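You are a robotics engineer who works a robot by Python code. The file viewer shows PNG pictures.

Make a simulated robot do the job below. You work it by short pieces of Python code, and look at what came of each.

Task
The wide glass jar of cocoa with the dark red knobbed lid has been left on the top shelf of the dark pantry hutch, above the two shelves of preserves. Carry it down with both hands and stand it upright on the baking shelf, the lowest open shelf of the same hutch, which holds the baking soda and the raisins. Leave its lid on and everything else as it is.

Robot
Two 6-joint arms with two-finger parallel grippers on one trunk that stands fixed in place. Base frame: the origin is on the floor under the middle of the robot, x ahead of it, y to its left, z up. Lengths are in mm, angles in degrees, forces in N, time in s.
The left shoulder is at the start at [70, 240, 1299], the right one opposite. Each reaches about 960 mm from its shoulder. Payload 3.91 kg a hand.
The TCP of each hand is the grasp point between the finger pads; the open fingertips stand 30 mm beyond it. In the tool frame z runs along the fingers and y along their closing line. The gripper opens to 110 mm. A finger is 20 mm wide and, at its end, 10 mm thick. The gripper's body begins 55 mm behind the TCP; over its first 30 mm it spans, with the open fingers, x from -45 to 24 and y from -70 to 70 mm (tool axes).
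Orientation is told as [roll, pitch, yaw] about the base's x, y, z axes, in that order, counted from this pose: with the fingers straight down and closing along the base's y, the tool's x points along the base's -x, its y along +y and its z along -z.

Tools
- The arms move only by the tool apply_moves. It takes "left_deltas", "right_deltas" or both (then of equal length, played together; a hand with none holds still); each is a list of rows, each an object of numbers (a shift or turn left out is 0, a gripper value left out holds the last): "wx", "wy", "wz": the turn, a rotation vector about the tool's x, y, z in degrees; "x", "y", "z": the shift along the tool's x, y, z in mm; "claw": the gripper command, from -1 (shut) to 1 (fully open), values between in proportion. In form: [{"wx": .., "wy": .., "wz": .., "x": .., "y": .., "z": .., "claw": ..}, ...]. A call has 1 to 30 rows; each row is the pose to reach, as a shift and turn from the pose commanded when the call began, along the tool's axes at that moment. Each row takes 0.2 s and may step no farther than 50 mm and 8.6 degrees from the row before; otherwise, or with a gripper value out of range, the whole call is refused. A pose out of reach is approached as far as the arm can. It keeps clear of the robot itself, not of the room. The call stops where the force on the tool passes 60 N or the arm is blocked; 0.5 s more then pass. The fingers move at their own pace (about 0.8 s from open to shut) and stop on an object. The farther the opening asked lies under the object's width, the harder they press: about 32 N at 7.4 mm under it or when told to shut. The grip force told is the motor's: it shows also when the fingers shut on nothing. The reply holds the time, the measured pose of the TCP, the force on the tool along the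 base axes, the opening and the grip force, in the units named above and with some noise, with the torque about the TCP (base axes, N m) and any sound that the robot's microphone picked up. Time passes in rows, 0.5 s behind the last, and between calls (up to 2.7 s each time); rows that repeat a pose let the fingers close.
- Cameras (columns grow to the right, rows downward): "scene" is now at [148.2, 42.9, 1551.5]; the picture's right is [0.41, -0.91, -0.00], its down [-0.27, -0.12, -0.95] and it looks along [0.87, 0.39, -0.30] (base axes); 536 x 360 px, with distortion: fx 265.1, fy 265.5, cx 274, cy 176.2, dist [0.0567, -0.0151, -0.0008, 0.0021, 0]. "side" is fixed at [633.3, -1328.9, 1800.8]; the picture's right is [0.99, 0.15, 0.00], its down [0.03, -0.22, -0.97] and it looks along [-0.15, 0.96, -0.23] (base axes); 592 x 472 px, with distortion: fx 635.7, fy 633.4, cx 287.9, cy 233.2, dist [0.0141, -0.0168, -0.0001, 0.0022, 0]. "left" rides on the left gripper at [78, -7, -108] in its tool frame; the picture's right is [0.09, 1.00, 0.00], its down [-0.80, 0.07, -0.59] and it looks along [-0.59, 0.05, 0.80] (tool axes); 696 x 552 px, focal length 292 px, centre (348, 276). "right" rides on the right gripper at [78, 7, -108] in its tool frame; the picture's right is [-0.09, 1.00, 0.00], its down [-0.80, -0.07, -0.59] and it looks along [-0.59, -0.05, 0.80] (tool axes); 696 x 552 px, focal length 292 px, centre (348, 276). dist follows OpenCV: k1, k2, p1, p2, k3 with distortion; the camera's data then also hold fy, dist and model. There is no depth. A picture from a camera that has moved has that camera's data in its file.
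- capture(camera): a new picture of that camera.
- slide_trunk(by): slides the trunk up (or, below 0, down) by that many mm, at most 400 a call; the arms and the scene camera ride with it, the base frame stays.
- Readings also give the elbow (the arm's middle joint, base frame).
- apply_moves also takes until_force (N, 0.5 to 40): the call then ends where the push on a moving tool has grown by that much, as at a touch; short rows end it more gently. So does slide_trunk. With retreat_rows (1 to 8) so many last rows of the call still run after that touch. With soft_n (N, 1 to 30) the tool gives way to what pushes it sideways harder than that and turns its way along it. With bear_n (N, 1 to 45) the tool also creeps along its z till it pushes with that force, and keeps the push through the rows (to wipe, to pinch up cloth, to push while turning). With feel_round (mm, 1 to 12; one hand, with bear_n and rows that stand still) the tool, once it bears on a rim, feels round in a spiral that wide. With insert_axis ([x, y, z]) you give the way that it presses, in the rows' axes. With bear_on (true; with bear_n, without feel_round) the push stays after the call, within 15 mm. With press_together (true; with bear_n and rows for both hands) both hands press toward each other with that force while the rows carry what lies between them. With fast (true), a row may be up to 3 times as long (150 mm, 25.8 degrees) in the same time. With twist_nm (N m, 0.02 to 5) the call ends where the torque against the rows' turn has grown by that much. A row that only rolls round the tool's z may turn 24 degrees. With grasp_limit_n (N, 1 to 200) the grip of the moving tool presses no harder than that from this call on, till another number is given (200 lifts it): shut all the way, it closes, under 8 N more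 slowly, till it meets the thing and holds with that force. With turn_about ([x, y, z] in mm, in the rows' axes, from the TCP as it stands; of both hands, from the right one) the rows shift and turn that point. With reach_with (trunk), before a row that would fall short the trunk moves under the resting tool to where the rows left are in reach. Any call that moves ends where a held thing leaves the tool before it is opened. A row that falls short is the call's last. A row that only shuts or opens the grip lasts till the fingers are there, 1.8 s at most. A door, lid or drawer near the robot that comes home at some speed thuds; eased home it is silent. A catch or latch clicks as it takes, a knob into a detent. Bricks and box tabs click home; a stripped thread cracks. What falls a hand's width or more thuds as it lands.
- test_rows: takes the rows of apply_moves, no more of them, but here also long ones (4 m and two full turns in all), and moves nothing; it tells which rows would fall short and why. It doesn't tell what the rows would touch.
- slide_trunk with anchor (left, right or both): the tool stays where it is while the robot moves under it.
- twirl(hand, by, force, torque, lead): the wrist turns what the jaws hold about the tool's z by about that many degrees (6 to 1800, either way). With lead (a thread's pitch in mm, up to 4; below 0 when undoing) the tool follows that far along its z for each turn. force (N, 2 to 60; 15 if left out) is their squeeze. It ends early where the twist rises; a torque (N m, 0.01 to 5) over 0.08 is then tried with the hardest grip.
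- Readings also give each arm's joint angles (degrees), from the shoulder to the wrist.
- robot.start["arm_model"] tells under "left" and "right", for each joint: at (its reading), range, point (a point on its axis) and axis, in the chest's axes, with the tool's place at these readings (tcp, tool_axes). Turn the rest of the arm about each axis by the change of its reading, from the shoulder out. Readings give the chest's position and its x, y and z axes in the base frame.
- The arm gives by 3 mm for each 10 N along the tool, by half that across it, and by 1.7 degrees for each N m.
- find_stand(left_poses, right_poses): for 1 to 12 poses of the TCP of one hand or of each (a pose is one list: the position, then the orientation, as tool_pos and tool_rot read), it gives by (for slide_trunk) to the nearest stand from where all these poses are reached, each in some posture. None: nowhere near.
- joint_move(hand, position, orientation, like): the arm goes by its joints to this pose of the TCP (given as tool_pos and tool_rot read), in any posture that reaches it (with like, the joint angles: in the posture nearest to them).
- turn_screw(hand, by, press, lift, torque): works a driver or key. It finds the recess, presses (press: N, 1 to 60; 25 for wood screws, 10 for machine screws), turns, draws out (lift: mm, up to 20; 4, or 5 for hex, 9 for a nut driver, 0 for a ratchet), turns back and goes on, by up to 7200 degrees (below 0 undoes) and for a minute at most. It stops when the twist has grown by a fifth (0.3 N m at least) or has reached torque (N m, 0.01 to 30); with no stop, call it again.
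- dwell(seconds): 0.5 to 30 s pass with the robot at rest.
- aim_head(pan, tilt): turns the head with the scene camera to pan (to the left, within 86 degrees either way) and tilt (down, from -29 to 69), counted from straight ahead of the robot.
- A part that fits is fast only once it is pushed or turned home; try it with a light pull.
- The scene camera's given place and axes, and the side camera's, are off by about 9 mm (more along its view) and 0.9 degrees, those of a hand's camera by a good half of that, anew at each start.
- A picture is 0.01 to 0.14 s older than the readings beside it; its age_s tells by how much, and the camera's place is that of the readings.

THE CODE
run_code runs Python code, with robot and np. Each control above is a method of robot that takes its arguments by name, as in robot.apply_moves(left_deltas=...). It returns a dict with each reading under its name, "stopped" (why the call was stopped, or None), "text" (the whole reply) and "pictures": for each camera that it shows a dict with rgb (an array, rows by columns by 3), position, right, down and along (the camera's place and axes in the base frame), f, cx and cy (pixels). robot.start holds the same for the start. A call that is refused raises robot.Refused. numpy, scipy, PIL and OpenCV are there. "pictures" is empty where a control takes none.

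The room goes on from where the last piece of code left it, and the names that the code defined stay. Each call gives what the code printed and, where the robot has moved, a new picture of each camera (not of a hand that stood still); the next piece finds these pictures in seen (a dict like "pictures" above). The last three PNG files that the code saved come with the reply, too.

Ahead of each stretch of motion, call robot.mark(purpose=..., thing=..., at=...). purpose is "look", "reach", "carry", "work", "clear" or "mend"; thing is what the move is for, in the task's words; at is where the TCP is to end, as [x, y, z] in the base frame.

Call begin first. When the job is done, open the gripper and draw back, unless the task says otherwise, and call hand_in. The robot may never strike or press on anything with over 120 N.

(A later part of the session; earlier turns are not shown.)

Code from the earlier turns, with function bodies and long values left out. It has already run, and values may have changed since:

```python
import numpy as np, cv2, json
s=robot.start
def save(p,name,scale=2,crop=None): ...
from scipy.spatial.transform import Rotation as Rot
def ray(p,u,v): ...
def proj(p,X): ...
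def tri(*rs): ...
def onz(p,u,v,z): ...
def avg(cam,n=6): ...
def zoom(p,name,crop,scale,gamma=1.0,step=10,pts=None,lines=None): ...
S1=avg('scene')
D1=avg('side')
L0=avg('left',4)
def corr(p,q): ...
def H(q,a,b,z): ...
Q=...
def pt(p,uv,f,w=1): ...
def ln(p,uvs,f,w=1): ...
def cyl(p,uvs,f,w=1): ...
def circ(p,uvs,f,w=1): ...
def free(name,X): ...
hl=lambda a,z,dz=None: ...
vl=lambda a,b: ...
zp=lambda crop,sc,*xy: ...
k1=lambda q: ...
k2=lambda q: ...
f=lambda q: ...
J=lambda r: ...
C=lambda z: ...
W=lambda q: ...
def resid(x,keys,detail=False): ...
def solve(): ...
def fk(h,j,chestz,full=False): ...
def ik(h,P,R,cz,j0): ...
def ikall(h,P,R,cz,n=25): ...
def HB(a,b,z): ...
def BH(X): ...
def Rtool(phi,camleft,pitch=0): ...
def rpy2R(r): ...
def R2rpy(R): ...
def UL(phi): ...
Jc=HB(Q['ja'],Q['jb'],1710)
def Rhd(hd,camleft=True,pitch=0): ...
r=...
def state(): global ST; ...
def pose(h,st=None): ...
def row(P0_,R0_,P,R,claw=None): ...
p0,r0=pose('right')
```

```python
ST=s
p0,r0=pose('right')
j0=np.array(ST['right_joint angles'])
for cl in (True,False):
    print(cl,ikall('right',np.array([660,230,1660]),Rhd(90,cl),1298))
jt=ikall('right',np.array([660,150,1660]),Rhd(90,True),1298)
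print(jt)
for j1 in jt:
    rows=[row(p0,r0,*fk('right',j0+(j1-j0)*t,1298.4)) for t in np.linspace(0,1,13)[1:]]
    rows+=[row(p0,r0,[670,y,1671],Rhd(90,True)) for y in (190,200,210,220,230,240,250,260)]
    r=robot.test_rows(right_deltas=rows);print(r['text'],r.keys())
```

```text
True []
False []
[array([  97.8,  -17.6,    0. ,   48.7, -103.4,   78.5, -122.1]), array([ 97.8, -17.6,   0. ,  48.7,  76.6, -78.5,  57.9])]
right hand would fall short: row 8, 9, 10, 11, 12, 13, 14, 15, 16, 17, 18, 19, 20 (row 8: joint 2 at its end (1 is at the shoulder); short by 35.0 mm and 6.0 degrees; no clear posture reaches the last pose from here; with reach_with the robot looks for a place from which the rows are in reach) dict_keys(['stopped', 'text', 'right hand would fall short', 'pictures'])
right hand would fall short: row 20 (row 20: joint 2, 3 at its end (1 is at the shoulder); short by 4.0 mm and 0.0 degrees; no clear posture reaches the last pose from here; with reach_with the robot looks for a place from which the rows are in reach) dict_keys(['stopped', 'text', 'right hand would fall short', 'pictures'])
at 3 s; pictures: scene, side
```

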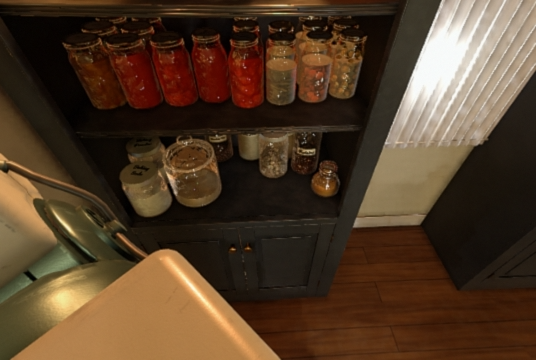

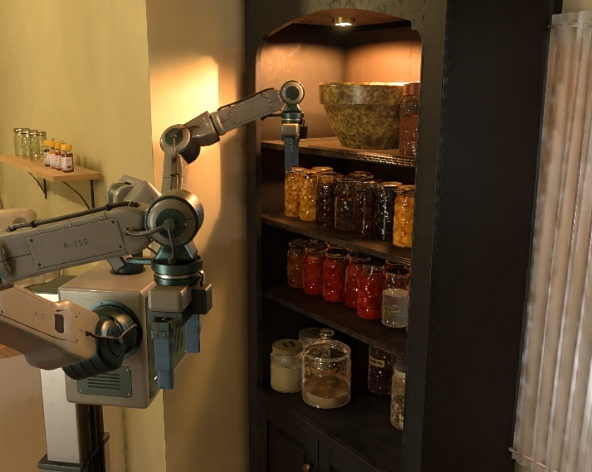

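```python
# bowl profile
c1=corr(S1,Q);cd=corr(D1,Q)
Wc=HB(Q['wa'],Q['wb'],0)
def tang(c,uv,X):
    o,d=ray(c,*uv);t=((X-o)[:2]@d[:2])/(d[:2]@d[:2]);P=o+t*d;return round(np.linalg.norm((P-X)[:2]),1),round(P[2],1)
print('bowl',[tang(c1,uv,Wc) for uv in [(177.3,154),(174.3,175),(168.5,179),(152,208),(141,220)]],[tang(cd,uv,Wc) for uv in [(318.3,85),(319.3,102),(323,105),(333,130),(341,144)]])
Jc=HB(Q['ja'],Q['jb'],0)
print('jar',Jc,[tang(c1,uv,Jc) for uv in [(193,174),(194,169),(197,164.5),(255.7,173)]])
def boxpts(x,y,z,st=8):
    g=[np.linspace(a,b,max(2,int(np.ceil((b-a)/st))+1)) for a,b in (x,y,z)]
    G=np.stack(np.meshgrid(*g,indexing='ij'),-1);m=np.ones(G.shape[:3],bool);m[1:-1,1:-1,1:-1]=False;return G[m]
def cylpts(r,z0,z1,n=20,st=12):
    t=np.linspace(0,2*np.pi,n,endpoint=False);return np.array([[r*np.cos(a),r*np.sin(a),z] for z in np.linspace(z0,z1,max(2,int(abs(z1-z0)/st)+1)) for a in t])
def handparts(op):
    f=np.vstack([boxpts((-10,10),(op/2,op/2+10),(5,30),5),boxpts((-11,11),(op/2,op/2+15),(-55,5),6)])
    return dict(fing=np.vstack([f,f*[1,-1,1]]),body=boxpts((-24,24),(-70,70),(-105,-55)),box=boxpts((-45,-24),(-28,28),(-115,-55)),
        flange=cylpts(37,-160,-105),cam=boxpts((30,98),(-28,28),(-130,-100)))
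def frame(zv,xv):
    z=zv/np.linalg.norm(zv);x=xv-z*(xv@z);x/=np.linalg.norm(x);return np.stack([x,np.cross(z,x),z],1)
WR=cylpts(38,-38,38);FA=boxpts((-31,31),(-31,31),(30,230),12);FB=cylpts(42,230,360);EL=cylpts(50,-52,52);UA=cylpts(48,0,330,12,25)
HP={}
def armpts(h,j,cz,op=64):
    P,R,pts=fk(h,j,cz,True)
    if op not in HP:HP[op]=handparts(op)
    o={k:v@R.T+P for k,v in HP[op].items()}
    j2=np.array(j,float);j2[5]+=1;ax6=cv2.Rodrigues(fk(h,j2,cz)[1]@R.T)[0][:,0]
    j2=np.array(j,float);j2[3]+=1;ax4=cv2.Rodrigues(fk(h,j2,cz)[1]@R.T)[0][:,0]
    fd=pts[4]-pts[5]
    o['wrist']=WR@frame(ax6,fd).T+pts[5];F=frame(fd,ax6);o['fore']=np.vstack([FA,FB])@F.T+pts[5]
    o['elbow']=EL@frame(ax4,fd).T+pts[3];o['upper']=UA@frame(pts[1]-pts[3],ax4).T+pts[3]
    return o
def sdbox(X,a,b,z):
    lo=np.array([a[0],b[0],z[0]]);hi=np.array([a[1],b[1],z[1]]);d=np.maximum(lo-X,X-hi)
    return np.linalg.norm(np.maximum(d,0),axis=1)+np.minimum(d.max(1),0)
def sdcyl(X,a,b,r,z0,z1):
    d=np.stack([np.hypot(X[:,0]-a,X[:,1]-b)-r,np.maximum(z0-X[:,2],X[:,2]-z1)],1)
    return np.linalg.norm(np.maximum(d,0),axis=1)+np.minimum(d.max(1),0)
def world(X,jar):
    q=Q;o={};bb=(q['bwR'],q['bwL'])
    for k in ('z2','z3','z4'):o[k]=sdbox(X,(q['ash'],q['ab']),bb,(q[k]-21,q[k]))
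    o['cab']=sdbox(X,(q['af'],q['ab']),(q['bRo'],q['bLo']),(0,q['z1']))
    o['knobs']=np.minimum(*[np.linalg.norm(X-[q['ak'],q[k],q['zk']],axis=1)-16 for k in('bk1','bk2')])
    o['stileR']=sdbox(X,(q['af'],q['ash']),(q['bRo'],q['bR']),(0,2150));o['stileL']=sdbox(X,(q['af'],q['ash']),(q['bL'],q['bLo']+500),(0,2150))
    o['wallR']=sdbox(X,(q['ash'],q['ab']),(q['bRo'],q['bwR']),(0,2150));o['top']=sdbox(X,(q['af'],q['ab']),bb,(1950,2150))
    o['pres']=sdbox(X,(760,q['ab']),bb,(q['z2'],q['z4']-40))
    rr=np.interp(X[:,2],[1625,1660,1752,1757,1815],np.array([-68,-48,-12,-2,0])+q['wr'])
    o['bowl']=sdcyl(X,q['wa'],q['wb'],rr,1625,q['wz'])
    o['low']=np.min([sdcyl(X,a,b,r,q['z1'],q['z1']+hh) for a,b,r,hh in LOW],0)
    if jar is not None:o['jar']=sdcyl(X,jar[0],jar[1],q['jr'],jar[2],jar[2]+190)
    return o
LOW=[(848,205,92,270),(955,-96,63,220),(830,-287,48,130),(965,-220,58,230)]
def clear(h,j,cz,jar=None,op=64,n=4,skip=(('fing','jar'),)):
    out=[]
    for k,v in armpts(h,j,cz,op).items():
        for w,d in world(BH(v),jar).items():
            if (k,w) not in skip: out.append((round(float(d.min())),k,w))
    return sorted(out)[:n]
print(clear('left',s['left_joint angles'],1298.4,op=110))
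def lpose(ja,jb,phi,zc,z=1705,gap=0,pitch=0):
    u,l=UL(phi);R=Rtool(phi,False,pitch);return HB(ja,jb,z)+l*(Q['jr']+10+gap)-R[:,2]*zc,R
jl=[80,27,0,85,6,-85,96]
for ja,jb,phis in [(810,-235,(15,25,35)),(767,-263,(25,35,45)),(727,-234,(40,45,50,55))]:
  for phi in phis:
    for zc,pitch in ((-5,0),(20,0),(10,-15)):
        j,e=ik('left',*lpose(ja,jb,phi,zc,pitch=pitch),1330,jl);print(ja,phi,zc,pitch,j,round(e),clear('left',j,1330,(ja,jb,1625)))
```

```text
bowl [(np.float64(179.1), np.float64(1813.8)), (np.float64(175.1), np.float64(1754.5)), (np.float64(161.4), np.float64(1743.1)), (np.float64(127.5), np.float64(1665.0)), (np.float64(104.9), np.float64(1634.3))] [(np.float64(178.1), np.float64(1809.2)), (np.float64(174.1), np.float64(1758.1)), (np.float64(162.6), np.float64(1749.0)), (np.float64(130.1), np.float64(1672.7)), (np.float64(104.2), np.float64(1629.5))]
jar [739.8 404.7   0. ] [(np.float64(81.4), np.float64(1746.7)), (np.float64(79.7), np.float64(1759.9)), (np.float64(72.9), np.float64(1772.4)), (np.float64(79.8), np.float64(1754.8))]
[(22, 'fing', 'z4'), (32, 'body', 'z4'), (40, 'box', 'z4'), (55, 'wrist', 'bowl')]
810 15 -5 0 [ 90.2  18.    0.   80.7 -12.  -81.1  91.8] 0 [(3, 'body', 'jar'), (10, 'body', 'z4'), (15, 'cam', 'jar'), (21, 'fore', 'z4')]
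810 15 20 0 [ 89.6  17.5   0.   85.3 -12.4 -85.1  91.2] 0 [(10, 'body', 'z4'), (20, 'body', 'jar'), (33, 'box', 'bowl'), (33, 'fing', 'z4')]
810 15 10 -15 [ 97.8  16.1   0.   73.8 -14.1 -96.   90. ] 0 [(0, 'body', 'jar'), (19, 'cam', 'jar'), (20, 'box', 'bowl'), (24, 'body', 'bowl')]
810 25 -5 0 [ 90.7  21.7   0.   78.1   1.9 -78.8  89.3] 0 [(-3, 'fore', 'z4'), (3, 'body', 'jar'), (10, 'body', 'z4'), (11, 'box', 'bowl')]
810 25 20 0 [ 89.9  22.1   0.   83.    2.3 -82.9  89.7] 0 [(10, 'body', 'z4'), (12, 'fore', 'z4'), (14, 'box', 'bowl'), (16, 'body', 'bowl')]
810 25 10 -15 [ 98.4  19.7   0.   71.1  -1.1 -94.1  87.2] 0 [(-1, 'box', 'bowl'), (0, 'body', 'jar'), (13, 'fore', 'z4'), (14, 'body', 'bowl')]
810 35 -5 0 [ 91.7  24.8   0.   73.8  15.4 -76.   85.4] 0 [(-10, 'fore', 'z4'), (-1, 'box', 'bowl'), (2, 'body', 'bowl'), (3, 'body', 'jar')]
810 35 20 0 [ 90.6  25.8   0.   78.8  16.2 -79.9  86.8] 0 [(-7, 'fore', 'z4'), (-1, 'box', 'bowl'), (2, 'body', 'bowl'), (10, 'body', 'z4')]
810 35 10 -15 [ 99.6  22.7   0.   66.6  11.1 -91.6  83.3] 0 [(-19, 'box', 'bowl'), (-8, 'fore', 'z4'), (-4, 'wrist', 'bowl'), (-3, 'flange', 'bowl')]
767 25 -5 0 [ 89.8  16.8   0.   83.3  -3.  -83.2  90.4] 0 [(3, 'body', 'jar'), (10, 'body', 'z4'), (15, 'cam', 'jar'), (32, 'fore', 'z4')]
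767 25 20 0 [ 89.3  16.8   0.   87.8  -3.1 -87.2  90.3] 0 [(10, 'body', 'z4'), (20, 'body', 'jar'), (33, 'fing', 'z4'), (40, 'cam', 'jar')]
767 25 10 -15 [ 97.3  15.1   0.   76.5  -5.3 -98.5  88.6] 0 [(0, 'body', 'jar'), (19, 'cam', 'jar'), (29, 'body', 'z4'), (34, 'fing', 'z4')]
767 35 -5 0 [ 90.4  20.4   0.   79.9  10.7 -80.5  88. ] 0 [(3, 'body', 'jar'), (4, 'fore', 'z4'), (10, 'body', 'z4'), (15, 'cam', 'jar')]
767 35 20 0 [ 89.7  21.1   0.   84.5  11.4 -84.4  89. ] 0 [(10, 'body', 'z4'), (20, 'body', 'jar'), (20, 'fore', 'z4'), (33, 'fing', 'z4')]
767 35 10 -15 [ 98.   18.6   0.   73.    7.6 -96.1  86.1] 0 [(0, 'body', 'jar'), (19, 'cam', 'jar'), (20, 'fore', 'z4'), (29, 'body', 'z4')]
767 45 -5 0 [ 91.4  23.1   0.   74.8  23.8 -77.5  83.9] 0 [(-7, 'fore', 'z4'), (3, 'body', 'jar'), (10, 'body', 'z4'), (15, 'cam', 'jar')]
767 45 20 0 [ 90.4  24.5   0.   79.5  25.  -81.   85.6] 0 [(-6, 'fore', 'z4'), (10, 'body', 'z4'), (20, 'body', 'jar'), (27, 'box', 'bowl')]
767 45 10 -15 [ 99.3  21.3   0.   67.6  19.5 -93.3  82. ] 0 [(-2, 'fore', 'z4'), (0, 'body', 'jar'), (11, 'box', 'bowl'), (14, 'wrist', 'bowl')]
727 40 -5 0 [ 89.4  23.7   0.   86.7  18.9 -86.3  89. ] 0 [(3, 'body', 'jar'), (10, 'body', 'z4'), (15, 'cam', 'jar'), (20, 'fore', 'z4')]
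727 40 20 0 [ 89.1  24.9   0.   90.8  20.1 -89.9  90.3] 0 [(10, 'body', 'z4'), (20, 'body', 'jar'), (32, 'elbow', 'z3'), (33, 'fing', 'z4')]
727 40 10 -15 [  97.2   21.5    0.    79.9   15.5 -102.5   86.4] 0 [(0, 'body', 'jar'), (19, 'cam', 'jar'), (26, 'box', 'bowl'), (29, 'body', 'z4')]
727 45 -5 0 [ 89.7  25.1   0.   84.3  25.4 -84.6  87.5] 0 [(3, 'body', 'jar'), (6, 'fore', 'z4'), (10, 'body', 'z4'), (15, 'cam', 'jar')]
727 45 20 0 [ 89.2  26.6   0.   88.3  26.8 -87.8  89.2] 0 [(10, 'body', 'z4'), (19, 'fore', 'z4'), (20, 'body', 'jar'), (29, 'elbow', 'z3')]
727 45 10 -15 [  97.6   22.9    0.    77.3   21.6 -101.    85. ] 0 [(0, 'body', 'jar'), (18, 'box', 'bowl'), (19, 'cam', 'jar'), (19, 'fore', 'z4')]
727 50 -5 0 [ 90.1  26.2   0.   81.5  31.6 -82.9  85.6] 0 [(-6, 'fore', 'z4'), (3, 'body', 'jar'), (10, 'body', 'z4'), (15, 'cam', 'jar')]
727 50 20 0 [ 89.5  28.1   0.   85.5  33.3 -85.8  87.5] 0 [(4, 'fore', 'z4'), (10, 'body', 'z4'), (20, 'body', 'jar'), (26, 'box', 'bowl')]
727 50 10 -15 [ 98.1  24.    0.   74.4  27.3 -99.4  83.1] 0 [(0, 'body', 'jar'), (6, 'fore', 'z4'), (8, 'box', 'bowl'), (17, 'wrist', 'bowl')]
727 55 -5 0 [ 90.7  27.1   0.   78.4  37.7 -81.5  83.1] 0 [(-7, 'fore', 'z4'), (3, 'body', 'jar'), (10, 'body', 'z4'), (15, 'cam', 'jar')]
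727 55 20 0 [ 90.   29.1   0.   82.3  39.5 -84.1  85.1] 0 [(-7, 'fore', 'z4'), (10, 'body', 'z4'), (15, 'box', 'bowl'), (19, 'body', 'bowl')]
727 55 10 -15 [ 98.8  24.9   0.   71.2  32.6 -98.1  80.7] 0 [(-3, 'fore', 'z4'), (0, 'body', 'jar'), (0, 'box', 'bowl'), (0, 'wrist', 'bowl')]
at 3 s; pictures: none, as the robot has not moved
```

```python
def rpose(ja,jb,z,hd=90,gap=0,side=-5):
    R=Rhd(hd,True);return HB(ja,jb,z)-R[:,2]*(Q['jr']+30+gap)-R[:,0]*side,R
jl=[89,26,0,88,26,-88,89];jr=[112,-22,0,20,80,-70,45]
PH=42
for ja,jb,z,cz in [(727,-234,1705,1330),(727,-230,1717,1330),(702,-226,1717,1330),(650,-226,1720,1330),(580,-226,1720,1330),(580,-226,1620,1330),(580,-226,1520,1330),(580,-226,1420,1330),(580,-226,1320,1330),(580,-226,1220,1330),(580,-226,1120,1330),(580,-226,1020,1330),(580,-226,820,1175),(650,-226,812,1175),(712,-226,805,1175),(712,-226,795,1175)]:
    jl,e=ik('left',*lpose(ja,jb,PH,12,z),cz,jl);jr,e2=ik('right',*rpose(ja,jb,z,gap=-10),cz,jr)
    print(ja,jb,z,cz,'\n   L',jl,round(e),clear('left',jl,cz,None,n=3),'\n   R',jr,round(e2),clear('right',jr,cz,None,n=3))
```

```text
727 -234 1705 1330 
   L [ 89.2  25.2   0.   88.6  22.4 -88.   89.5] 0 [(10, 'body', 'z4'), (24, 'fore', 'z4'), (31, 'elbow', 'z3')] 
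   R [115.  -22.8   0.   13.4  84.4 -67.8  39.5] 0 [(17, 'fing', 'stileR'), (36, 'box', 'stileR'), (44, 'fing', 'z4')]
727 -230 1717 1330 
   L [ 91.1  25.    0.   87.   22.2 -88.4  88.8] 0 [(22, 'body', 'z4'), (24, 'fore', 'z4'), (32, 'box', 'bowl')] 
   R [119.7 -22.8   0.    6.   87.5 -66.8  36.2] 2 [(21, 'fing', 'stileR'), (38, 'box', 'stileR'), (52, 'body', 'stileR')]
702 -226 1717 1330 
   L [ 90.8  24.5   0.   91.2  21.6 -92.   90.4] 0 [(22, 'body', 'z4'), (33, 'elbow', 'z3'), (37, 'fore', 'z3')] 
   R [107.9 -23.    0.   31.1  77.7 -70.4  51.2] 0 [(40, 'fing', 'stileR'), (61, 'box', 'stileR'), (68, 'fing', 'z4')]
650 -226 1720 1330 
   L [ 91.6  21.4   0.   98.1  18.8 -99.3  92.5] 0 [(36, 'body', 'z4'), (40, 'elbow', 'z3'), (47, 'fore', 'z3')] 
   R [100.1 -22.3   0.   50.9  72.3 -76.1  63.3] 0 [(84, 'fing', 'stileR'), (112, 'fing', 'z4'), (113, 'box', 'stileR')]
580 -226 1720 1330 
   L [  93.4   15.8    0.   106.4   13.7 -109.5   93.7] 0 [(57, 'elbow', 'z3'), (67, 'fing', 'z4'), (73, 'fore', 'z3')] 
   R [ 94.6 -20.8   0.   68.6  70.6 -82.6  74.6] 0 [(151, 'fing', 'stileR'), (177, 'fing', 'z4'), (180, 'fing', 'wallR')]
580 -226 1620 1330 
   L [  78.6   21.2    0.   120.2   18.8 -107.4  100.1] 0 [(45, 'fing', 'z4'), (65, 'elbow', 'z3'), (67, 'fore', 'z3')] 
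   R [ 80.6 -23.    0.   80.9  68.3 -87.5  72.2] 11 [(152, 'fing', 'stileR'), (172, 'fing', 'z4'), (179, 'fing', 'wallR')]
580 -226 1520 1330 
   L [ 61.6  28.    0.  130.9  22.  -99.5 107.7] 0 [(59, 'fing', 'z4'), (82, 'elbow', 'z2'), (97, 'body', 'z4')] 
   R [ 68.1 -23.    0.   87.7  69.8 -91.9  66.1] 33 [(155, 'fing', 'stileR'), (180, 'fing', 'wallR'), (180, 'fing', 'z4')]
580 -226 1420 1330 
   L [ 42.   34.5   0.  137.8  19.8 -86.  115.1] 0 [(43, 'fing', 'z3'), (84, 'elbow', 'z2'), (85, 'box', 'z3')] 
   R [ 55.5 -23.    0.   92.   70.8 -94.3  57.6] 46 [(159, 'fing', 'stileR'), (181, 'fing', 'wallR'), (181, 'fing', 'z3')]
580 -226 1320 1330 
   L [ 21.6  37.    0.  139.8  11.3 -69.5 120.7] 0 [(42, 'fing', 'z3'), (82, 'box', 'z3'), (96, 'body', 'z3')] 
   R [ 43.4 -23.    0.   93.3  71.1 -94.9  46.7] 50 [(160, 'fing', 'stileR'), (181, 'fing', 'z3'), (182, 'fing', 'wallR')]
580 -226 1220 1330 
   L [  4.8  33.3   0.  136.7   0.4 -52.3 122.9] 0 [(89, 'fing', 'z2'), (94, 'fing', 'z3'), (99, 'fing', 'pres')] 
   R [ 32.9 -23.    0.   91.3  70.6 -93.9  34.3] 44 [(158, 'fing', 'stileR'), (181, 'fing', 'wallR'), (188, 'box', 'stileR')]
580 -226 1120 1330 
   L [ -6.1  26.5   0.  128.9  -9.1 -35.1 123.9] 0 [(42, 'fing', 'z2'), (82, 'box', 'z2'), (96, 'body', 'z2')] 
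   R [ 24.6 -23.    0.   86.4  69.5 -91.1  21.3] 29 [(154, 'fing', 'stileR'), (175, 'fing', 'z2'), (180, 'fing', 'wallR')]
580 -226 1020 1330 
   L [-11.6  19.9   0.  117.5 -20.9 -18.7 129.5] 0 [(45, 'fing', 'z2'), (87, 'box', 'z2'), (96, 'body', 'z2')] 
   R [ 18.8 -23.    0.   79.1  67.9 -86.4   8.8] 6 [(151, 'fing', 'stileR'), (171, 'fing', 'z2'), (180, 'fing', 'wallR')]
580 -226 820 1175 
   L [-12.6  17.4   0.  111.4 -32.4 -12.1 138.9] 0 [(66, 'fing', 'cab'), (83, 'body', 'cab'), (98, 'box', 'cab')] 
   R [ 17.8 -22.1   0.   74.   68.7 -84.    3. ] 0 [(151, 'fing', 'stileR'), (161, 'fing', 'cab'), (180, 'fing', 'wallR')]
650 -226 812 1175 
   L [ -5.8  22.9   0.  101.8 -32.4  -9.  144.9] 0 [(27, 'body', 'cab'), (50, 'fing', 'cab'), (69, 'box', 'cab')] 
   R [ 28.4 -23.    0.   55.4  70.9 -77.5  -4. ] 2 [(83, 'fing', 'stileR'), (95, 'fing', 'cab'), (113, 'box', 'stileR')]
712 -226 805 1175 
   L [  0.8  25.8   0.   91.9 -29.4  -4.5 145.1] 0 [(20, 'body', 'cab'), (43, 'fing', 'cab'), (53, 'flange', 'cab')] 
   R [ 43.8 -23.    0.   27.4  79.2 -70.5 -16.9] 5 [(31, 'fing', 'stileR'), (49, 'fing', 'cab'), (50, 'box', 'stileR')]
712 -226 795 1175 
   L [  0.8  25.2   0.   90.5 -42.1  -3.3 157.3] 0 [(10, 'body', 'cab'), (33, 'fing', 'cab'), (43, 'flange', 'cab')] 
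   R [ 44.1 -23.    0.   25.5  79.8 -69.7 -18.5] 2 [(32, 'fing', 'stileR'), (40, 'fing', 'cab'), (51, 'box', 'stileR')]
at 3 s; pictures: none, as the robot has not moved
```

```python
def jpath(h,ja_,jb_,cz,op=110,n=16,verbose=False):
    ja_=np.array(ja_,float);jb_=np.array(jb_,float)
    Pa=fk(h,ja_,cz)[0];Pb=fk(h,jb_,cz)[0];e=(Pb-Pa)/np.linalg.norm(Pb-Pa);w=(999,);dev=0;low=0
    for t in np.linspace(0,1,n+1)[1:]:
        j=ja_+(jb_-ja_)*t;P,R,pts=fk(h,j,cz,True);c=clear(h,j,cz,(Q['ja'],Q['jb'],1625),op,1)[0]
        w=min(w,c+(round(t,2),));k=np.clip((P-Pa)@e,0,np.linalg.norm(Pb-Pa));dev=max(dev,np.linalg.norm(P-Pa-k*e));low=min(low,P[2]-min(Pa[2],Pb[2]))
        if verbose:print('  ',round(t,2),P,'wr',pts[5],'el',pts[3],c)
    return w,round(dev),round(low)
jL0=np.array(s['left_joint angles']);jR0=np.array(s['right_joint angles'])
for a,b,z,phi,pitch in [(620,-70,1660,20,10),(560,-40,1660,25,20),(520,-20,1660,30,25),(480,0,1640,35,30),(560,20,1600,20,10),(500,40,1600,20,20)]:
    j,e=ik('left',HB(a,b,z),Rtool(phi,False,pitch),1298.4,[85,25,0,110,5,-105,90])
    print(a,b,z,j,round(e),jpath('left',jL0,j,1298.4))
for P,hd in [((660,150,1670),85),((660,60,1660),70),((660,-50,1640),50)]:
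    j,e=ik('right',np.array(P),Rhd(hd),1298.4,[100,-15,0,48,76,-78,58]);print(P,j,round(e),jpath('right',jR0,j,1298.4))
jl=[75,20,0,100,10,-90,89];jr=[112,-22,0,20,80,-70,45]
for rot in (5,9,12):
  for ja,jb,dz in [(580,-226,12),(650,-226,12),(707,-226,12),(707,-226,0)]:
    jl,e=ik('left',*lpose(ja,jb,42-rot,12,715+86+dz),506,jl);jr,e2=ik('right',*rpose(ja,jb,715+98+dz,90+rot,gap=-10),506,jr)
    print(rot,ja,dz,'\n   L',jl,round(e),clear('left',jl,506,None,n=3),'\n   R',jr,round(e2),clear('right',jr,506,None,n=2))
```

```text
620 -70 1660 [  87.3   16.6    0.   121.    -8.7 -108.3   86.5] 0 ((-74, 'fing', 'pres', np.float64(0.56)), 271, -209)
560 -40 1660 [  87.8   20.7    0.   131.6    0.6 -109.6   91.2] 0 ((-40, 'fing', 'pres', np.float64(0.56)), 242, -199)
520 -20 1660 [  90.1   25.2    0.   137.    10.2 -111.5   98.1] 0 ((-12, 'fing', 'pres', np.float64(0.56)), 219, -189)
480 0 1640 [  90.6   33.1    0.   144.    22.  -111.4  110. ] 3 ((-1, 'body', 'z4', np.float64(0.19)), 197, -178)
560 20 1600 [  82.    45.2    0.   139.    22.8 -115.   110.9] 18 ((0, 'box', 'z4', np.float64(0.25)), 200, -173)
500 40 1600 [  87.5   48.7    0.   144.    28.9 -115.   114.3] 28 ((9, 'body', 'z4', np.float64(0.12)), 179, -160)
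(660, 150, 1670) [ 97.6 -18.1   0.   51.9  71.1 -76.6  62. ] 0 ((79, 'fing', 'stileR', np.float64(1.0)), 295, -56)
(660, 60, 1660) [ 90.4 -13.    0.   72.1  58.2 -80.5  75.3] 0 ((147, 'fing', 'stileR', np.float64(1.0)), 260, -72)
(660, -50, 1640) [ 85.   -5.9   0.   88.9  44.3 -86.   85.5] 0 ((248, 'fing', 'stileR', np.float64(1.0)), 228, -83)
5 580 12 
   L [  81.9   16.4    0.   119.5    9.  -111.2   95.5] 0 [(33, 'elbow', 'cab'), (46, 'fore', 'cab'), (62, 'fing', 'cab')] 
   R [ 85.2 -22.1   0.   73.8  73.4 -85.7  69.8] 0 [(146, 'fing', 'stileR'), (158, 'fing', 'cab')]
5 650 12 
   L [ 79.3  23.7   0.  111.2  15.7 -99.9  97.2] 0 [(16, 'elbow', 'cab'), (22, 'fore', 'cab'), (27, 'fore', 'knobs')] 
   R [ 91.4 -23.    0.   55.6  75.3 -80.3  58.3] 4 [(77, 'fing', 'stileR'), (100, 'box', 'stileR')]
5 707 12 
   L [ 78.5  27.5   0.  103.3  19.1 -91.2  96. ] 0 [(-2, 'fore', 'knobs'), (9, 'elbow', 'cab'), (12, 'fore', 'cab')] 
   R [101.6 -23.    0.   31.5  81.5 -75.3  44.2] 8 [(26, 'fing', 'stileR'), (42, 'box', 'stileR')]
5 707 0 
   L [ 76.6  28.3   0.  104.7  19.7 -90.6  96.9] 0 [(-5, 'fore', 'knobs'), (9, 'elbow', 'cab'), (11, 'fore', 'cab')] 
   R [ 99.9 -23.    0.   33.1  81.1 -76.1  44.1] 12 [(25, 'fing', 'stileR'), (42, 'box', 'stileR')]
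9 580 12 
   L [  82.3   13.1    0.   120.3    1.3 -112.9   92.2] 0 [(44, 'elbow', 'cab'), (58, 'fore', 'cab'), (64, 'fing', 'cab')] 
   R [ 86.6 -21.2   0.   69.1  78.4 -86.2  66.3] 0 [(141, 'fing', 'stileR'), (154, 'fing', 'cab')]
9 650 12 
   L [  79.7   21.1    0.   112.4    9.2 -102.1   95.6] 0 [(21, 'elbow', 'cab'), (29, 'fore', 'cab'), (38, 'body', 'cab')] 
   R [ 93.2 -22.5   0.   50.2  79.9 -81.   54.2] 0 [(73, 'fing', 'stileR'), (90, 'box', 'stileR')]
9 707 12 
   L [ 78.6  25.5   0.  104.7  13.2 -93.3  95.7] 0 [(11, 'fore', 'knobs'), (13, 'elbow', 'cab'), (17, 'fore', 'cab')] 
   R [105.1 -22.8   0.   23.   86.6 -76.   38.1] 0 [(24, 'fing', 'stileR'), (33, 'box', 'stileR')]
9 707 0 
   L [ 76.8  26.2   0.  106.1  13.7 -92.8  96.6] 0 [(9, 'fore', 'knobs'), (13, 'elbow', 'cab'), (16, 'body', 'cab')] 
   R [102.7 -23.    0.   26.1  85.5 -76.6  39. ] 2 [(23, 'fing', 'stileR'), (33, 'box', 'stileR')]
12 580 12 
   L [  82.6   10.5    0.   120.8   -4.8 -113.7   89.4] 0 [(53, 'elbow', 'cab'), (66, 'fing', 'cab'), (69, 'fore', 'cab')] 
   R [ 87.8 -20.6   0.   65.3  82.  -86.8  63.5] 0 [(138, 'fing', 'stileR'), (152, 'box', 'stileR')]
12 650 12 
   L [  79.9   19.     0.   113.1    4.  -103.4   94.2] 0 [(26, 'elbow', 'cab'), (36, 'fore', 'cab'), (43, 'body', 'cab')] 
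   R [ 95.5 -21.8   0.   44.6  83.8 -82.1  50.4] 0 [(70, 'fing', 'stileR'), (82, 'box', 'stileR')]
12 707 12 
   L [ 78.8  23.8   0.  105.7   8.5 -94.7  95.2] 0 [(16, 'elbow', 'cab'), (21, 'fore', 'cab'), (22, 'fore', 'knobs')] 
   R [113.2 -22.3   0.    6.   93.6 -77.7  28. ] 4 [(22, 'fing', 'stileR'), (29, 'box', 'stileR')]
12 707 0 
   L [ 76.9  24.4   0.  107.1   9.  -94.3  96.1] 0 [(16, 'body', 'cab'), (16, 'elbow', 'cab'), (20, 'fore', 'knobs')] 
   R [112.3 -22.4   0.    6.   93.4 -78.3  27.1] 0 [(20, 'fing', 'stileR'), (26, 'box', 'stileR')]
at 3 s; pictures: none, as the robot has not moved
```

```python
from scipy.spatial.transform import Slerp
def interp(way,maxd=40,maxa=7.5):
    out=[]
    for (Pa,Ra),(Pb,Rb) in zip(way[:-1],way[1:]):
        w=Rot.from_matrix(Ra.T@Rb).as_rotvec()
        n=max(1,int(np.ceil(max(np.linalg.norm(Pb-Pa)/maxd,np.degrees(np.linalg.norm(w))/maxa))))
        out+=[(Pa+(Pb-Pa)*i/n,Ra@Rot.from_rotvec(w*i/n).as_matrix()) for i in range(1,n+1)]
    return out
def follow(h,poses,j,cz,jar=None,op=64,verbose=True,every=1):
    w=(999,)
    for i,(P,R) in enumerate(poses):
        j,e=ik(h,P,R,cz,j);c=clear(h,j,cz,jar,op,3);w=min(w,c[0])
        if verbose and (i%every==0 or i==len(poses)-1):print('  ',i,BH(P),j,round(e),c)
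    return j,w
JAR=(Q['ja'],Q['jb'],1625)
pL,RL=pose('left')
for wr1,hd1,pit1,wr2,hd2,pit2 in [((190,490,1640),0,-25,(260,370,1640),15,10),((200,510,1660),0,-40,(270,360,1640),20,10),((170,490,1650),0,-40,(250,370,1650),15,10)]:
    R1=Rhd(hd1,False,pit1);R2=Rhd(hd2,False,pit2)
    # keep the roll of via1 near what the start hand gives
    for roll in (90,60):
        R1r=R1@Rot.from_euler('z',roll,degrees=True).as_matrix()
        if R1r[2,0]>0: R1r=R1@Rot.from_euler('z',-roll,degrees=True).as_matrix()
        P1=np.array(wr1)+190*R1[:,2];P2=np.array(wr2)+190*R2[:,2]
        j1,w=follow('left',interp([(pL,RL),(P1,R1r)]),jL0,1298.4,JAR,110,False)
        j2,e=ik('left',P2,R2,1298.4,[87,20,0,120,0,-108,90])
        print(P1,roll,j1,w,'->',P2,j2,round(e),jpath('left',j1,j2,1298.4))
for P,hd,pit in [((640,-100,1560),40,-15),((640,-200,1550),30,-25),((600,-150,1520),35,-25),((600,-50,1560),50,-15)]:
    j,e=ik('right',np.array(P),Rhd(hd,True,pit),1298.4,[85,-5,0,88,44,-86,85]);print(P,j,round(e),jpath('right',jR0,j,1298.4))
```

```text
[ 362.2  490.  1559.7] 90 [ 56.9 109.2   0.  116.9 103.6 -74.2  26.4] (25, 'fing', 'z4') -> [ 440.7  418.4 1673. ] [  91.5   33.4    0.   122.1   19.8 -111.9  100. ] 0 ((14, 'fing', 'z4', np.float64(0.75)), 56, -1)
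[ 362.2  490.  1559.7] 60 [ 56.9 109.2   0.  116.9 103.6 -74.2  56.4] (26, 'fing', 'z4') -> [ 440.7  418.4 1673. ] [  91.5   33.4    0.   122.1   19.8 -111.9  100. ] 0 ((19, 'fing', 'z4', np.float64(0.75)), 56, -1)
[ 345.5  510.  1537.9] 90 [ 51.6 114.6   0.  111.4 113.6 -82.8  19.6] (26, 'fing', 'z4') -> [ 445.8  424.  1673. ] [  91.1   30.3    0.   121.8   11.1 -112.4   95.5] 0 ((6, 'fing', 'z4', np.float64(0.56)), 81, -7)
[ 345.5  510.  1537.9] 60 [ 51.6 114.6   0.  111.5 113.6 -82.8  49.6] (27, 'fing', 'z4') -> [ 445.8  424.  1673. ] [  91.1   30.3    0.   121.8   11.1 -112.4   95.5] 0 ((-1, 'fing', 'z4', np.float64(0.56)), 81, -7)
[ 315.5  490.  1527.9] 90 [ 59.1 111.    0.  116.4 112.8 -89.1  24.5] (31, 'fing', 'z4') -> [ 430.7  418.4 1683. ] [  93.9   32.8    0.   121.4   19.6 -113.6   99.1] 0 ((19, 'fore', 'z3', np.float64(0.88)), 71, 0)
[ 315.5  490.  1527.9] 60 [ 59.1 111.    0.  116.4 112.8 -89.1  54.5] (32, 'body', 'z4') -> [ 430.7  418.4 1683. ] [  93.9   32.8    0.   121.4   19.6 -113.6   99.1] 0 ((19, 'fore', 'z3', np.float64(0.88)), 71, 0)
(640, -100, 1560) [  80.1   -3.5    0.    99.7   36.5 -105.3   89.5] 0 ((289, 'fing', 'stileR', np.float64(1.0)), 210, -110)
(640, -200, 1550) [  82.8    7.1    0.    98.3   37.9 -115.    91.7] 2 ((385, 'fing', 'stileR', np.float64(1.0)), 181, -92)
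(600, -150, 1520) [  77.2    3.1    0.   108.    41.3 -115.    94.9] 14 ((346, 'fing', 'stileR', np.float64(1.0)), 185, -115)
(600, -50, 1560) [  80.    -8.1    0.   102.2   42.2 -107.6   90.6] 0 ((257, 'fing', 'stileR', np.float64(1.0)), 216, -117)
at 3 s; pictures: none, as the robot has not moved
```

```python
def rollR(R,d): return R@Rot.from_euler('z',d,degrees=True).as_matrix()
best=[]
for wr1,hd1,pit1,ro in [((170,485,1640),-15,-30,60),((190,485,1640),-20,-30,60),((160,480,1640),-10,-35,60)]:
    R1=rollR(Rhd(hd1,False,pit1),ro);P1=np.array(wr1)+190*R1[:,2]
    j1,w=follow('left',interp([(pL,RL),(P1,R1)]),jL0,1298.4,JAR,110,False)
    for wr2,hd2,pit2 in [((230,360,1615),0,12),((240,340,1625),5,10),((240,310,1625),15,12)]:
        R2=Rhd(hd2,False,pit2);P2=np.array(wr2)+190*R2[:,2]
        j2,e=ik('left',P2,R2,1298.4,[87,20,0,120,0,-108,90])
        print(P1,R1[:,0],j1,w,'->',BH(P2),j2,round(e),jpath('left',j1,j2,1298.4,64))
pR,RR=pose('right')
for wr1,hd1,pit1,ro in [((380,-570,1660),10,-55,-60),((400,-590,1680),15,-45,-50)]:
    R1=rollR(Rhd(hd1,True,pit1),ro);P1=np.array(wr1)+190*R1[:,2]
    j1,w=follow('right',interp([(pR,RR),(P1,R1)]),jR0,1298.4,JAR,110,False)
    for P,hd,pit in [((660,-50,1640),50,0),((650,-150,1620),40,-5),((660,60,1660),70,0)]:
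        j2,e=ik('right',np.array(P),Rhd(hd,True,pit),1298.4,[85,-5,0,88,44,-86,85]);print(P1,j1,P,j2,round(e),jpath('right',j1,j2,1298.4,64))
for P,hd,pit in [((660,-150,1680),40,0),((620,-100,1690),50,0),((580,-50,1700),60,0),((560,0,1700),75,0),((620,-200,1680),40,0)]:
    j2,e=ik('right',np.array(P),Rhd(hd,True,pit),1298.4,[85,-5,0,88,44,-86,85]);print(P,j2,round(e),jpath('right',jR0,j2,1298.4,64))
```

```text
[ 328.9  442.4 1545. ] [-0.5 -0.4 -0.8] [ 61.5 107.3   0.  118.4 118.2 -78.3  47.7] (32, 'fing', 'z4') -> [ 548.7  -37.9 1654.5] [  90.6   36.6    0.   128.6   38.4 -109.7  113.3] 0 ((22, 'fore', 'z3', np.float64(0.88)), 54, -4)
[ 328.9  442.4 1545. ] [-0.5 -0.4 -0.8] [ 61.5 107.3   0.  118.4 118.2 -78.3  47.7] (32, 'fing', 'z4') -> [ 553.6  -48.  1658. ] [  91.8   29.8    0.   127.5   27.7 -115.   106.4] 3 ((23, 'fore', 'z3', np.float64(0.88)), 63, -4)
[ 328.9  442.4 1545. ] [-0.5 -0.4 -0.8] [ 61.5 107.3   0.  118.4 118.2 -78.3  47.7] (32, 'fing', 'z4') -> [ 550.   -41.9 1664.5] [  91.3   22.7    0.   129.2    9.2 -115.    95.5] 13 ((28, 'fore', 'z3', np.float64(0.81)), 75, -4)
[ 344.6  428.7 1545. ] [-0.6 -0.3 -0.7] [ 56.1 110.6   0.  117.5 123.7 -71.6  41.6] (31, 'fing', 'z4') -> [ 548.7  -37.9 1654.5] [  90.6   36.6    0.   128.6   38.4 -109.7  113.3] 0 ((23, 'fore', 'z3', np.float64(0.88)), 57, -9)
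[ 344.6  428.7 1545. ] [-0.6 -0.3 -0.7] [ 56.1 110.6   0.  117.5 123.7 -71.6  41.6] (31, 'fing', 'z4') -> [ 553.6  -48.  1658. ] [  91.8   29.8    0.   127.5   27.7 -115.   106.4] 3 ((24, 'fore', 'z3', np.float64(0.88)), 67, -9)
[ 344.6  428.7 1545. ] [-0.6 -0.3 -0.7] [ 56.1 110.6   0.  117.5 123.7 -71.6  41.6] (31, 'fing', 'z4') -> [ 550.   -41.9 1664.5] [  91.3   22.7    0.   129.2    9.2 -115.    95.5] 13 ((31, 'fore', 'z3', np.float64(0.81)), 80, -9)
[ 313.3  453.  1531. ] [-0.6 -0.4 -0.7] [ 63.2 107.4   0.  119.3 116.6 -85.5  51.7] (33, 'body', 'z4') -> [ 548.7  -37.9 1654.5] [  90.6   36.6    0.   128.6   38.4 -109.7  113.3] 0 ((22, 'fore', 'z3', np.float64(0.88)), 56, -1)
[ 313.3  453.  1531. ] [-0.6 -0.4 -0.7] [ 63.2 107.4   0.  119.3 116.6 -85.5  51.7] (33, 'body', 'z4') -> [ 553.6  -48.  1658. ] [  91.8   29.8    0.   127.5   27.7 -115.   106.4] 3 ((23, 'fore', 'z3', np.float64(0.81)), 65, -1)
[ 313.3  453.  1531. ] [-0.6 -0.4 -0.7] [ 63.2 107.4   0.  119.3 116.6 -85.5  51.7] (33, 'body', 'z4') -> [ 550.   -41.9 1664.5] [  91.3   22.7    0.   129.2    9.2 -115.    95.5] 13 ((27, 'fore', 'z3', np.float64(0.81)), 76, -1)
[ 487.3 -551.1 1504.4] [ 12.6 130.7   0.   89.2 137.1 -68.9  18.9] (660, -50, 1640) [ 85.   -5.9   0.   88.9  44.3 -86.   85.5] 0 ((248, 'fing', 'stileR', np.float64(1.0)), 205, -129)
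[ 487.3 -551.1 1504.4] [ 12.6 130.7   0.   89.2 137.1 -68.9  18.9] (650, -150, 1620) [ 84.    4.5   0.   95.3  44.5 -94.2  89.9] 0 ((345, 'fing', 'stileR', np.float64(1.0)), 171, -119)
[ 487.3 -551.1 1504.4] [ 12.6 130.7   0.   89.2 137.1 -68.9  18.9] (660, 60, 1660) [ 90.4 -13.    0.   72.1  58.2 -80.5  75.3] 0 ((147, 'fing', 'stileR', np.float64(1.0)), 231, -121)
[ 529.8 -555.2 1545.6] [  7.1 133.9   0.   81.  150.  -61.5  15.9] (660, -50, 1640) [ 85.   -5.9   0.   88.9  44.3 -86.   85.5] 0 ((248, 'fing', 'stileR', np.float64(1.0)), 223, -183)
[ 529.8 -555.2 1545.6] [  7.1 133.9   0.   81.  150.  -61.5  15.9] (650, -150, 1620) [ 84.    4.5   0.   95.3  44.5 -94.2  89.9] 0 ((345, 'fing', 'stileR', np.float64(1.0)), 192, -171)
[ 529.8 -555.2 1545.6] [  7.1 133.9   0.   81.  150.  -61.5  15.9] (660, 60, 1660) [ 90.4 -13.    0.   72.1  58.2 -80.5  75.3] 0 ((147, 'fing', 'stileR', np.float64(1.0)), 242, -176)
(660, -150, 1680) [ 90.2   4.1   0.   87.6  44.1 -88.5  88.5] 0 ((346, 'fing', 'stileR', np.float64(1.0)), 202, -55)
(620, -100, 1690) [ 91.4   0.7   0.   89.1  50.7 -90.4  90.5] 0 ((308, 'fing', 'stileR', np.float64(1.0)), 203, -57)
(580, -50, 1700) [ 92.8  -3.4   0.   89.5  56.6 -91.2  92.1] 0 ((283, 'fing', 'stileR', np.float64(1.0)), 208, -58)
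(560, 0, 1700) [ 93.   -7.    0.   84.7  68.  -88.8  88.1] 0 ((254, 'fing', 'stileR', np.float64(1.0)), 216, -58)
(620, -200, 1680) [ 90.   11.5   0.   93.1  51.5 -91.9  92.4] 0 ((404, 'fing', 'stileR', np.float64(1.0)), 174, -46)
at 3 s; pictures: none, as the robot has not moved
```

```python
claw=lambda w:2*w/110-1
def show(r):
    global ST
    ST=r
    print('t',r['clock'],'stopped',r['stopped'],'chest',r['chest position'][2])
    for h in('left','right'):
        print(' ',h,r[h+'_tool_pos'],BH(r[h+'_tool_pos']),r[h+'_tool_rot'],'F',r[h+'_force'],'M',r[h+'_moment'],'w',r[h+'_grip_width'],'J',r[h+'_joint angles'])
    ex=[l for l in r['text'].split('\n') if not l.startswith(('left_','right_','clock','trunk travel','chest','head'))]
    if ex:print('  ',ex)
def rows_for(h,poses,w=None,base=None):
    P,R=base or pose(h);return [row(P,R,p,r,None if w is None else claw(w)) for p,r in poses]
R1=rollR(Rhd(-15,False,-30),60);P1=np.array((170,485,1640))+190*R1[:,2]
R2=Rhd(3,False,13);P2=np.array((240,350,1620))+190*R2[:,2]
rl=rows_for('left',interp([(pL,RL),(P1,R1)],40,8),64)
j2,e=ik('left',P2,R2,1298.4,[87,20,0,120,0,-108,90]);print(j2,e,len(rl))
t=robot.test_rows(left_deltas=rl);print(t['text'])
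robot.mark(purpose="reach",thing="jar of cocoa",at=list(P2))
robot.aim_head(pan=27,tilt=-5)
show(robot.apply_moves(left_deltas=rl))
jn=ST['left_joint angles'];chk=jpath('left',jn,j2,ST['chest position'][2],64);print(chk)
if ST['stopped'] is None and chk[0][0]>15 and chk[1]<120 and chk[2]>-30:
    show(robot.joint_move(hand='left',position=[float(v) for v in P2],orientation=[float(v) for v in R2rpy(R2)],like=[float(v) for v in j2]))
```

```text
[  91.1   32.3    0.   127.6   30.8 -111.   108.6] 4.721768995590352e-13 8
every row is in reach
t 6.2 stopped stopped in row 6 (left hand): the arm was blocked (forearm on something outside); the commanded pose is now the measured one chest 1298.8
  left [340.8, 483.7, 1570.1] [ 582.7  102.7 1570.1] [-14.6, -27.5, 10.8] F [0.4, 0.3, 0.1] M [0.02, 0.0, -0.02] w 63.7 J [32.2, 134.7, 0.0, 96.5, 144.2, -87.3, 14.0]
  right [353.4, -530.3, 1437.9] [-123.3 -625.2 1437.9] [0.1, 0.1, 0.0] F [-0.5, -0.2, -0.4] M [-0.05, 0.0, 0.0] w 109.6 J [19.9, 126.7, 0.0, 101.0, 129.3, -103.1, 9.0]
   ["left joints allow a turn about the tool's z of: [180.0, -150.0]", 'the left forearm leant on something, up to 34 N', 'stops so far: 1', 'stopped in row 6 (left hand): the arm was blocked (forearm on something outside); the commanded pose is now the measured one']
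((24, 'fore', 'z3', np.float64(0.94)), 127, -87)
at 6 s; pictures: scene, left, side
```

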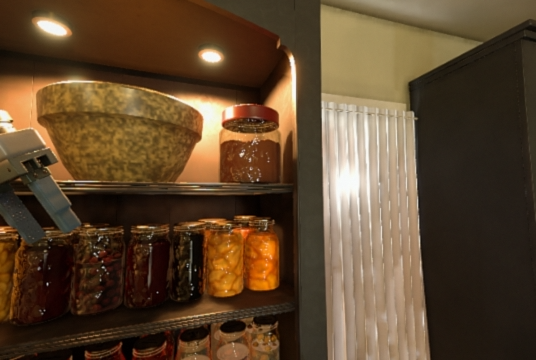

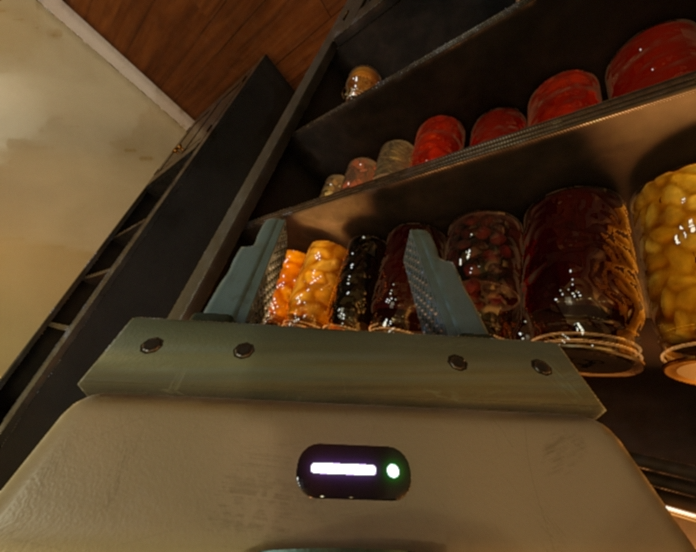

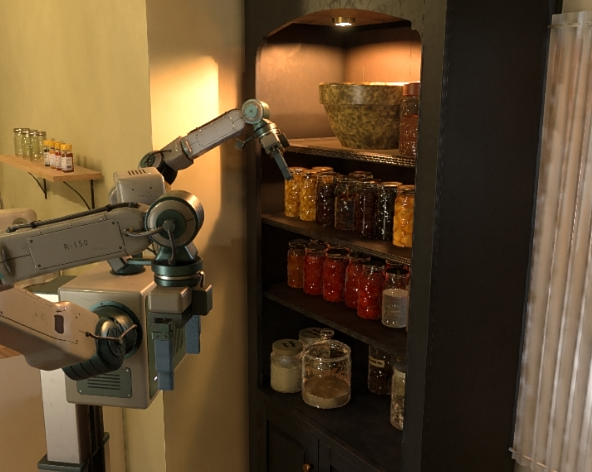

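```python
print(ST['left_elbow'],BH(ST['left_elbow']))
A=armpts('left',ST['left_joint angles'],1298.8)
print({k:BH(v)[:,1].max().round(1) for k,v in A.items()}, fk('left',ST['left_joint angles'],1298.8,True)[2][3])
cl=corr(L0,Q)
print([BH(onz(cl,*uv,0)) for uv in [(403.5,1),(411,14),(418.5,27)]])
for uv in [(146.5,10),(150,100),(165,450),(244,40),(248,400)]:
    o,d=ray(cd,*uv);o=BH(o);d=BH(d);print(uv,[o+d*(b-o[1])/d[1] for b in (475,500)])
D2=avg('side');L1=avg('left',3);L1['cam']='left';S3=avg('scene');S3['cam']='scene'
zoom(D2,'a.png',(110,80,310,240),7,0.7,pts=np.vstack([A['elbow'],A['fore'][::5]])+[8,0,-7])
zoom(D1,'b.png',(110,60,310,240),7,0.7)
zoom(L1,'c.png',(150,0,696,400),3,0.55,step=20)
```

```text
[-62.9, 530.1, 1553.8] [ 329.2  420.2 1553.8]
{'fing': np.float64(169.6), 'body': np.float64(216.1), 'box': np.float64(166.0), 'flange': np.float64(210.8), 'cam': np.float64(233.3), 'wrist': np.float64(245.0), 'fore': np.float64(467.3), 'elbow': np.float64(482.6), 'upper': np.float64(454.3)} [ -64.8  531.3 1554. ]
[array([569.3, 491.1,   0. ]), array([625.2, 493. ,   0. ]), array([683.4, 494.9,   0. ])]
(146.5, 10) [array([ 339.4,  475. , 2024.6]), array([ 350.5,  500. , 2027.6])]
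(150, 100) [array([ 338.7,  475. , 1761.3]), array([ 349.8,  500. , 1760.8])]
(165, 450) [array([340.6, 475. , 559.7]), array([351.8, 500. , 543.1])]
(244, 40) [array([ 681.6,  475. , 1954.7]), array([ 697.3,  500. , 1956.8])]
(248, 400) [array([685.1, 475. , 646.8]), array([700.9, 500. , 631.4])]
at 6 s; pictures: a.png, b.png, c.png
```

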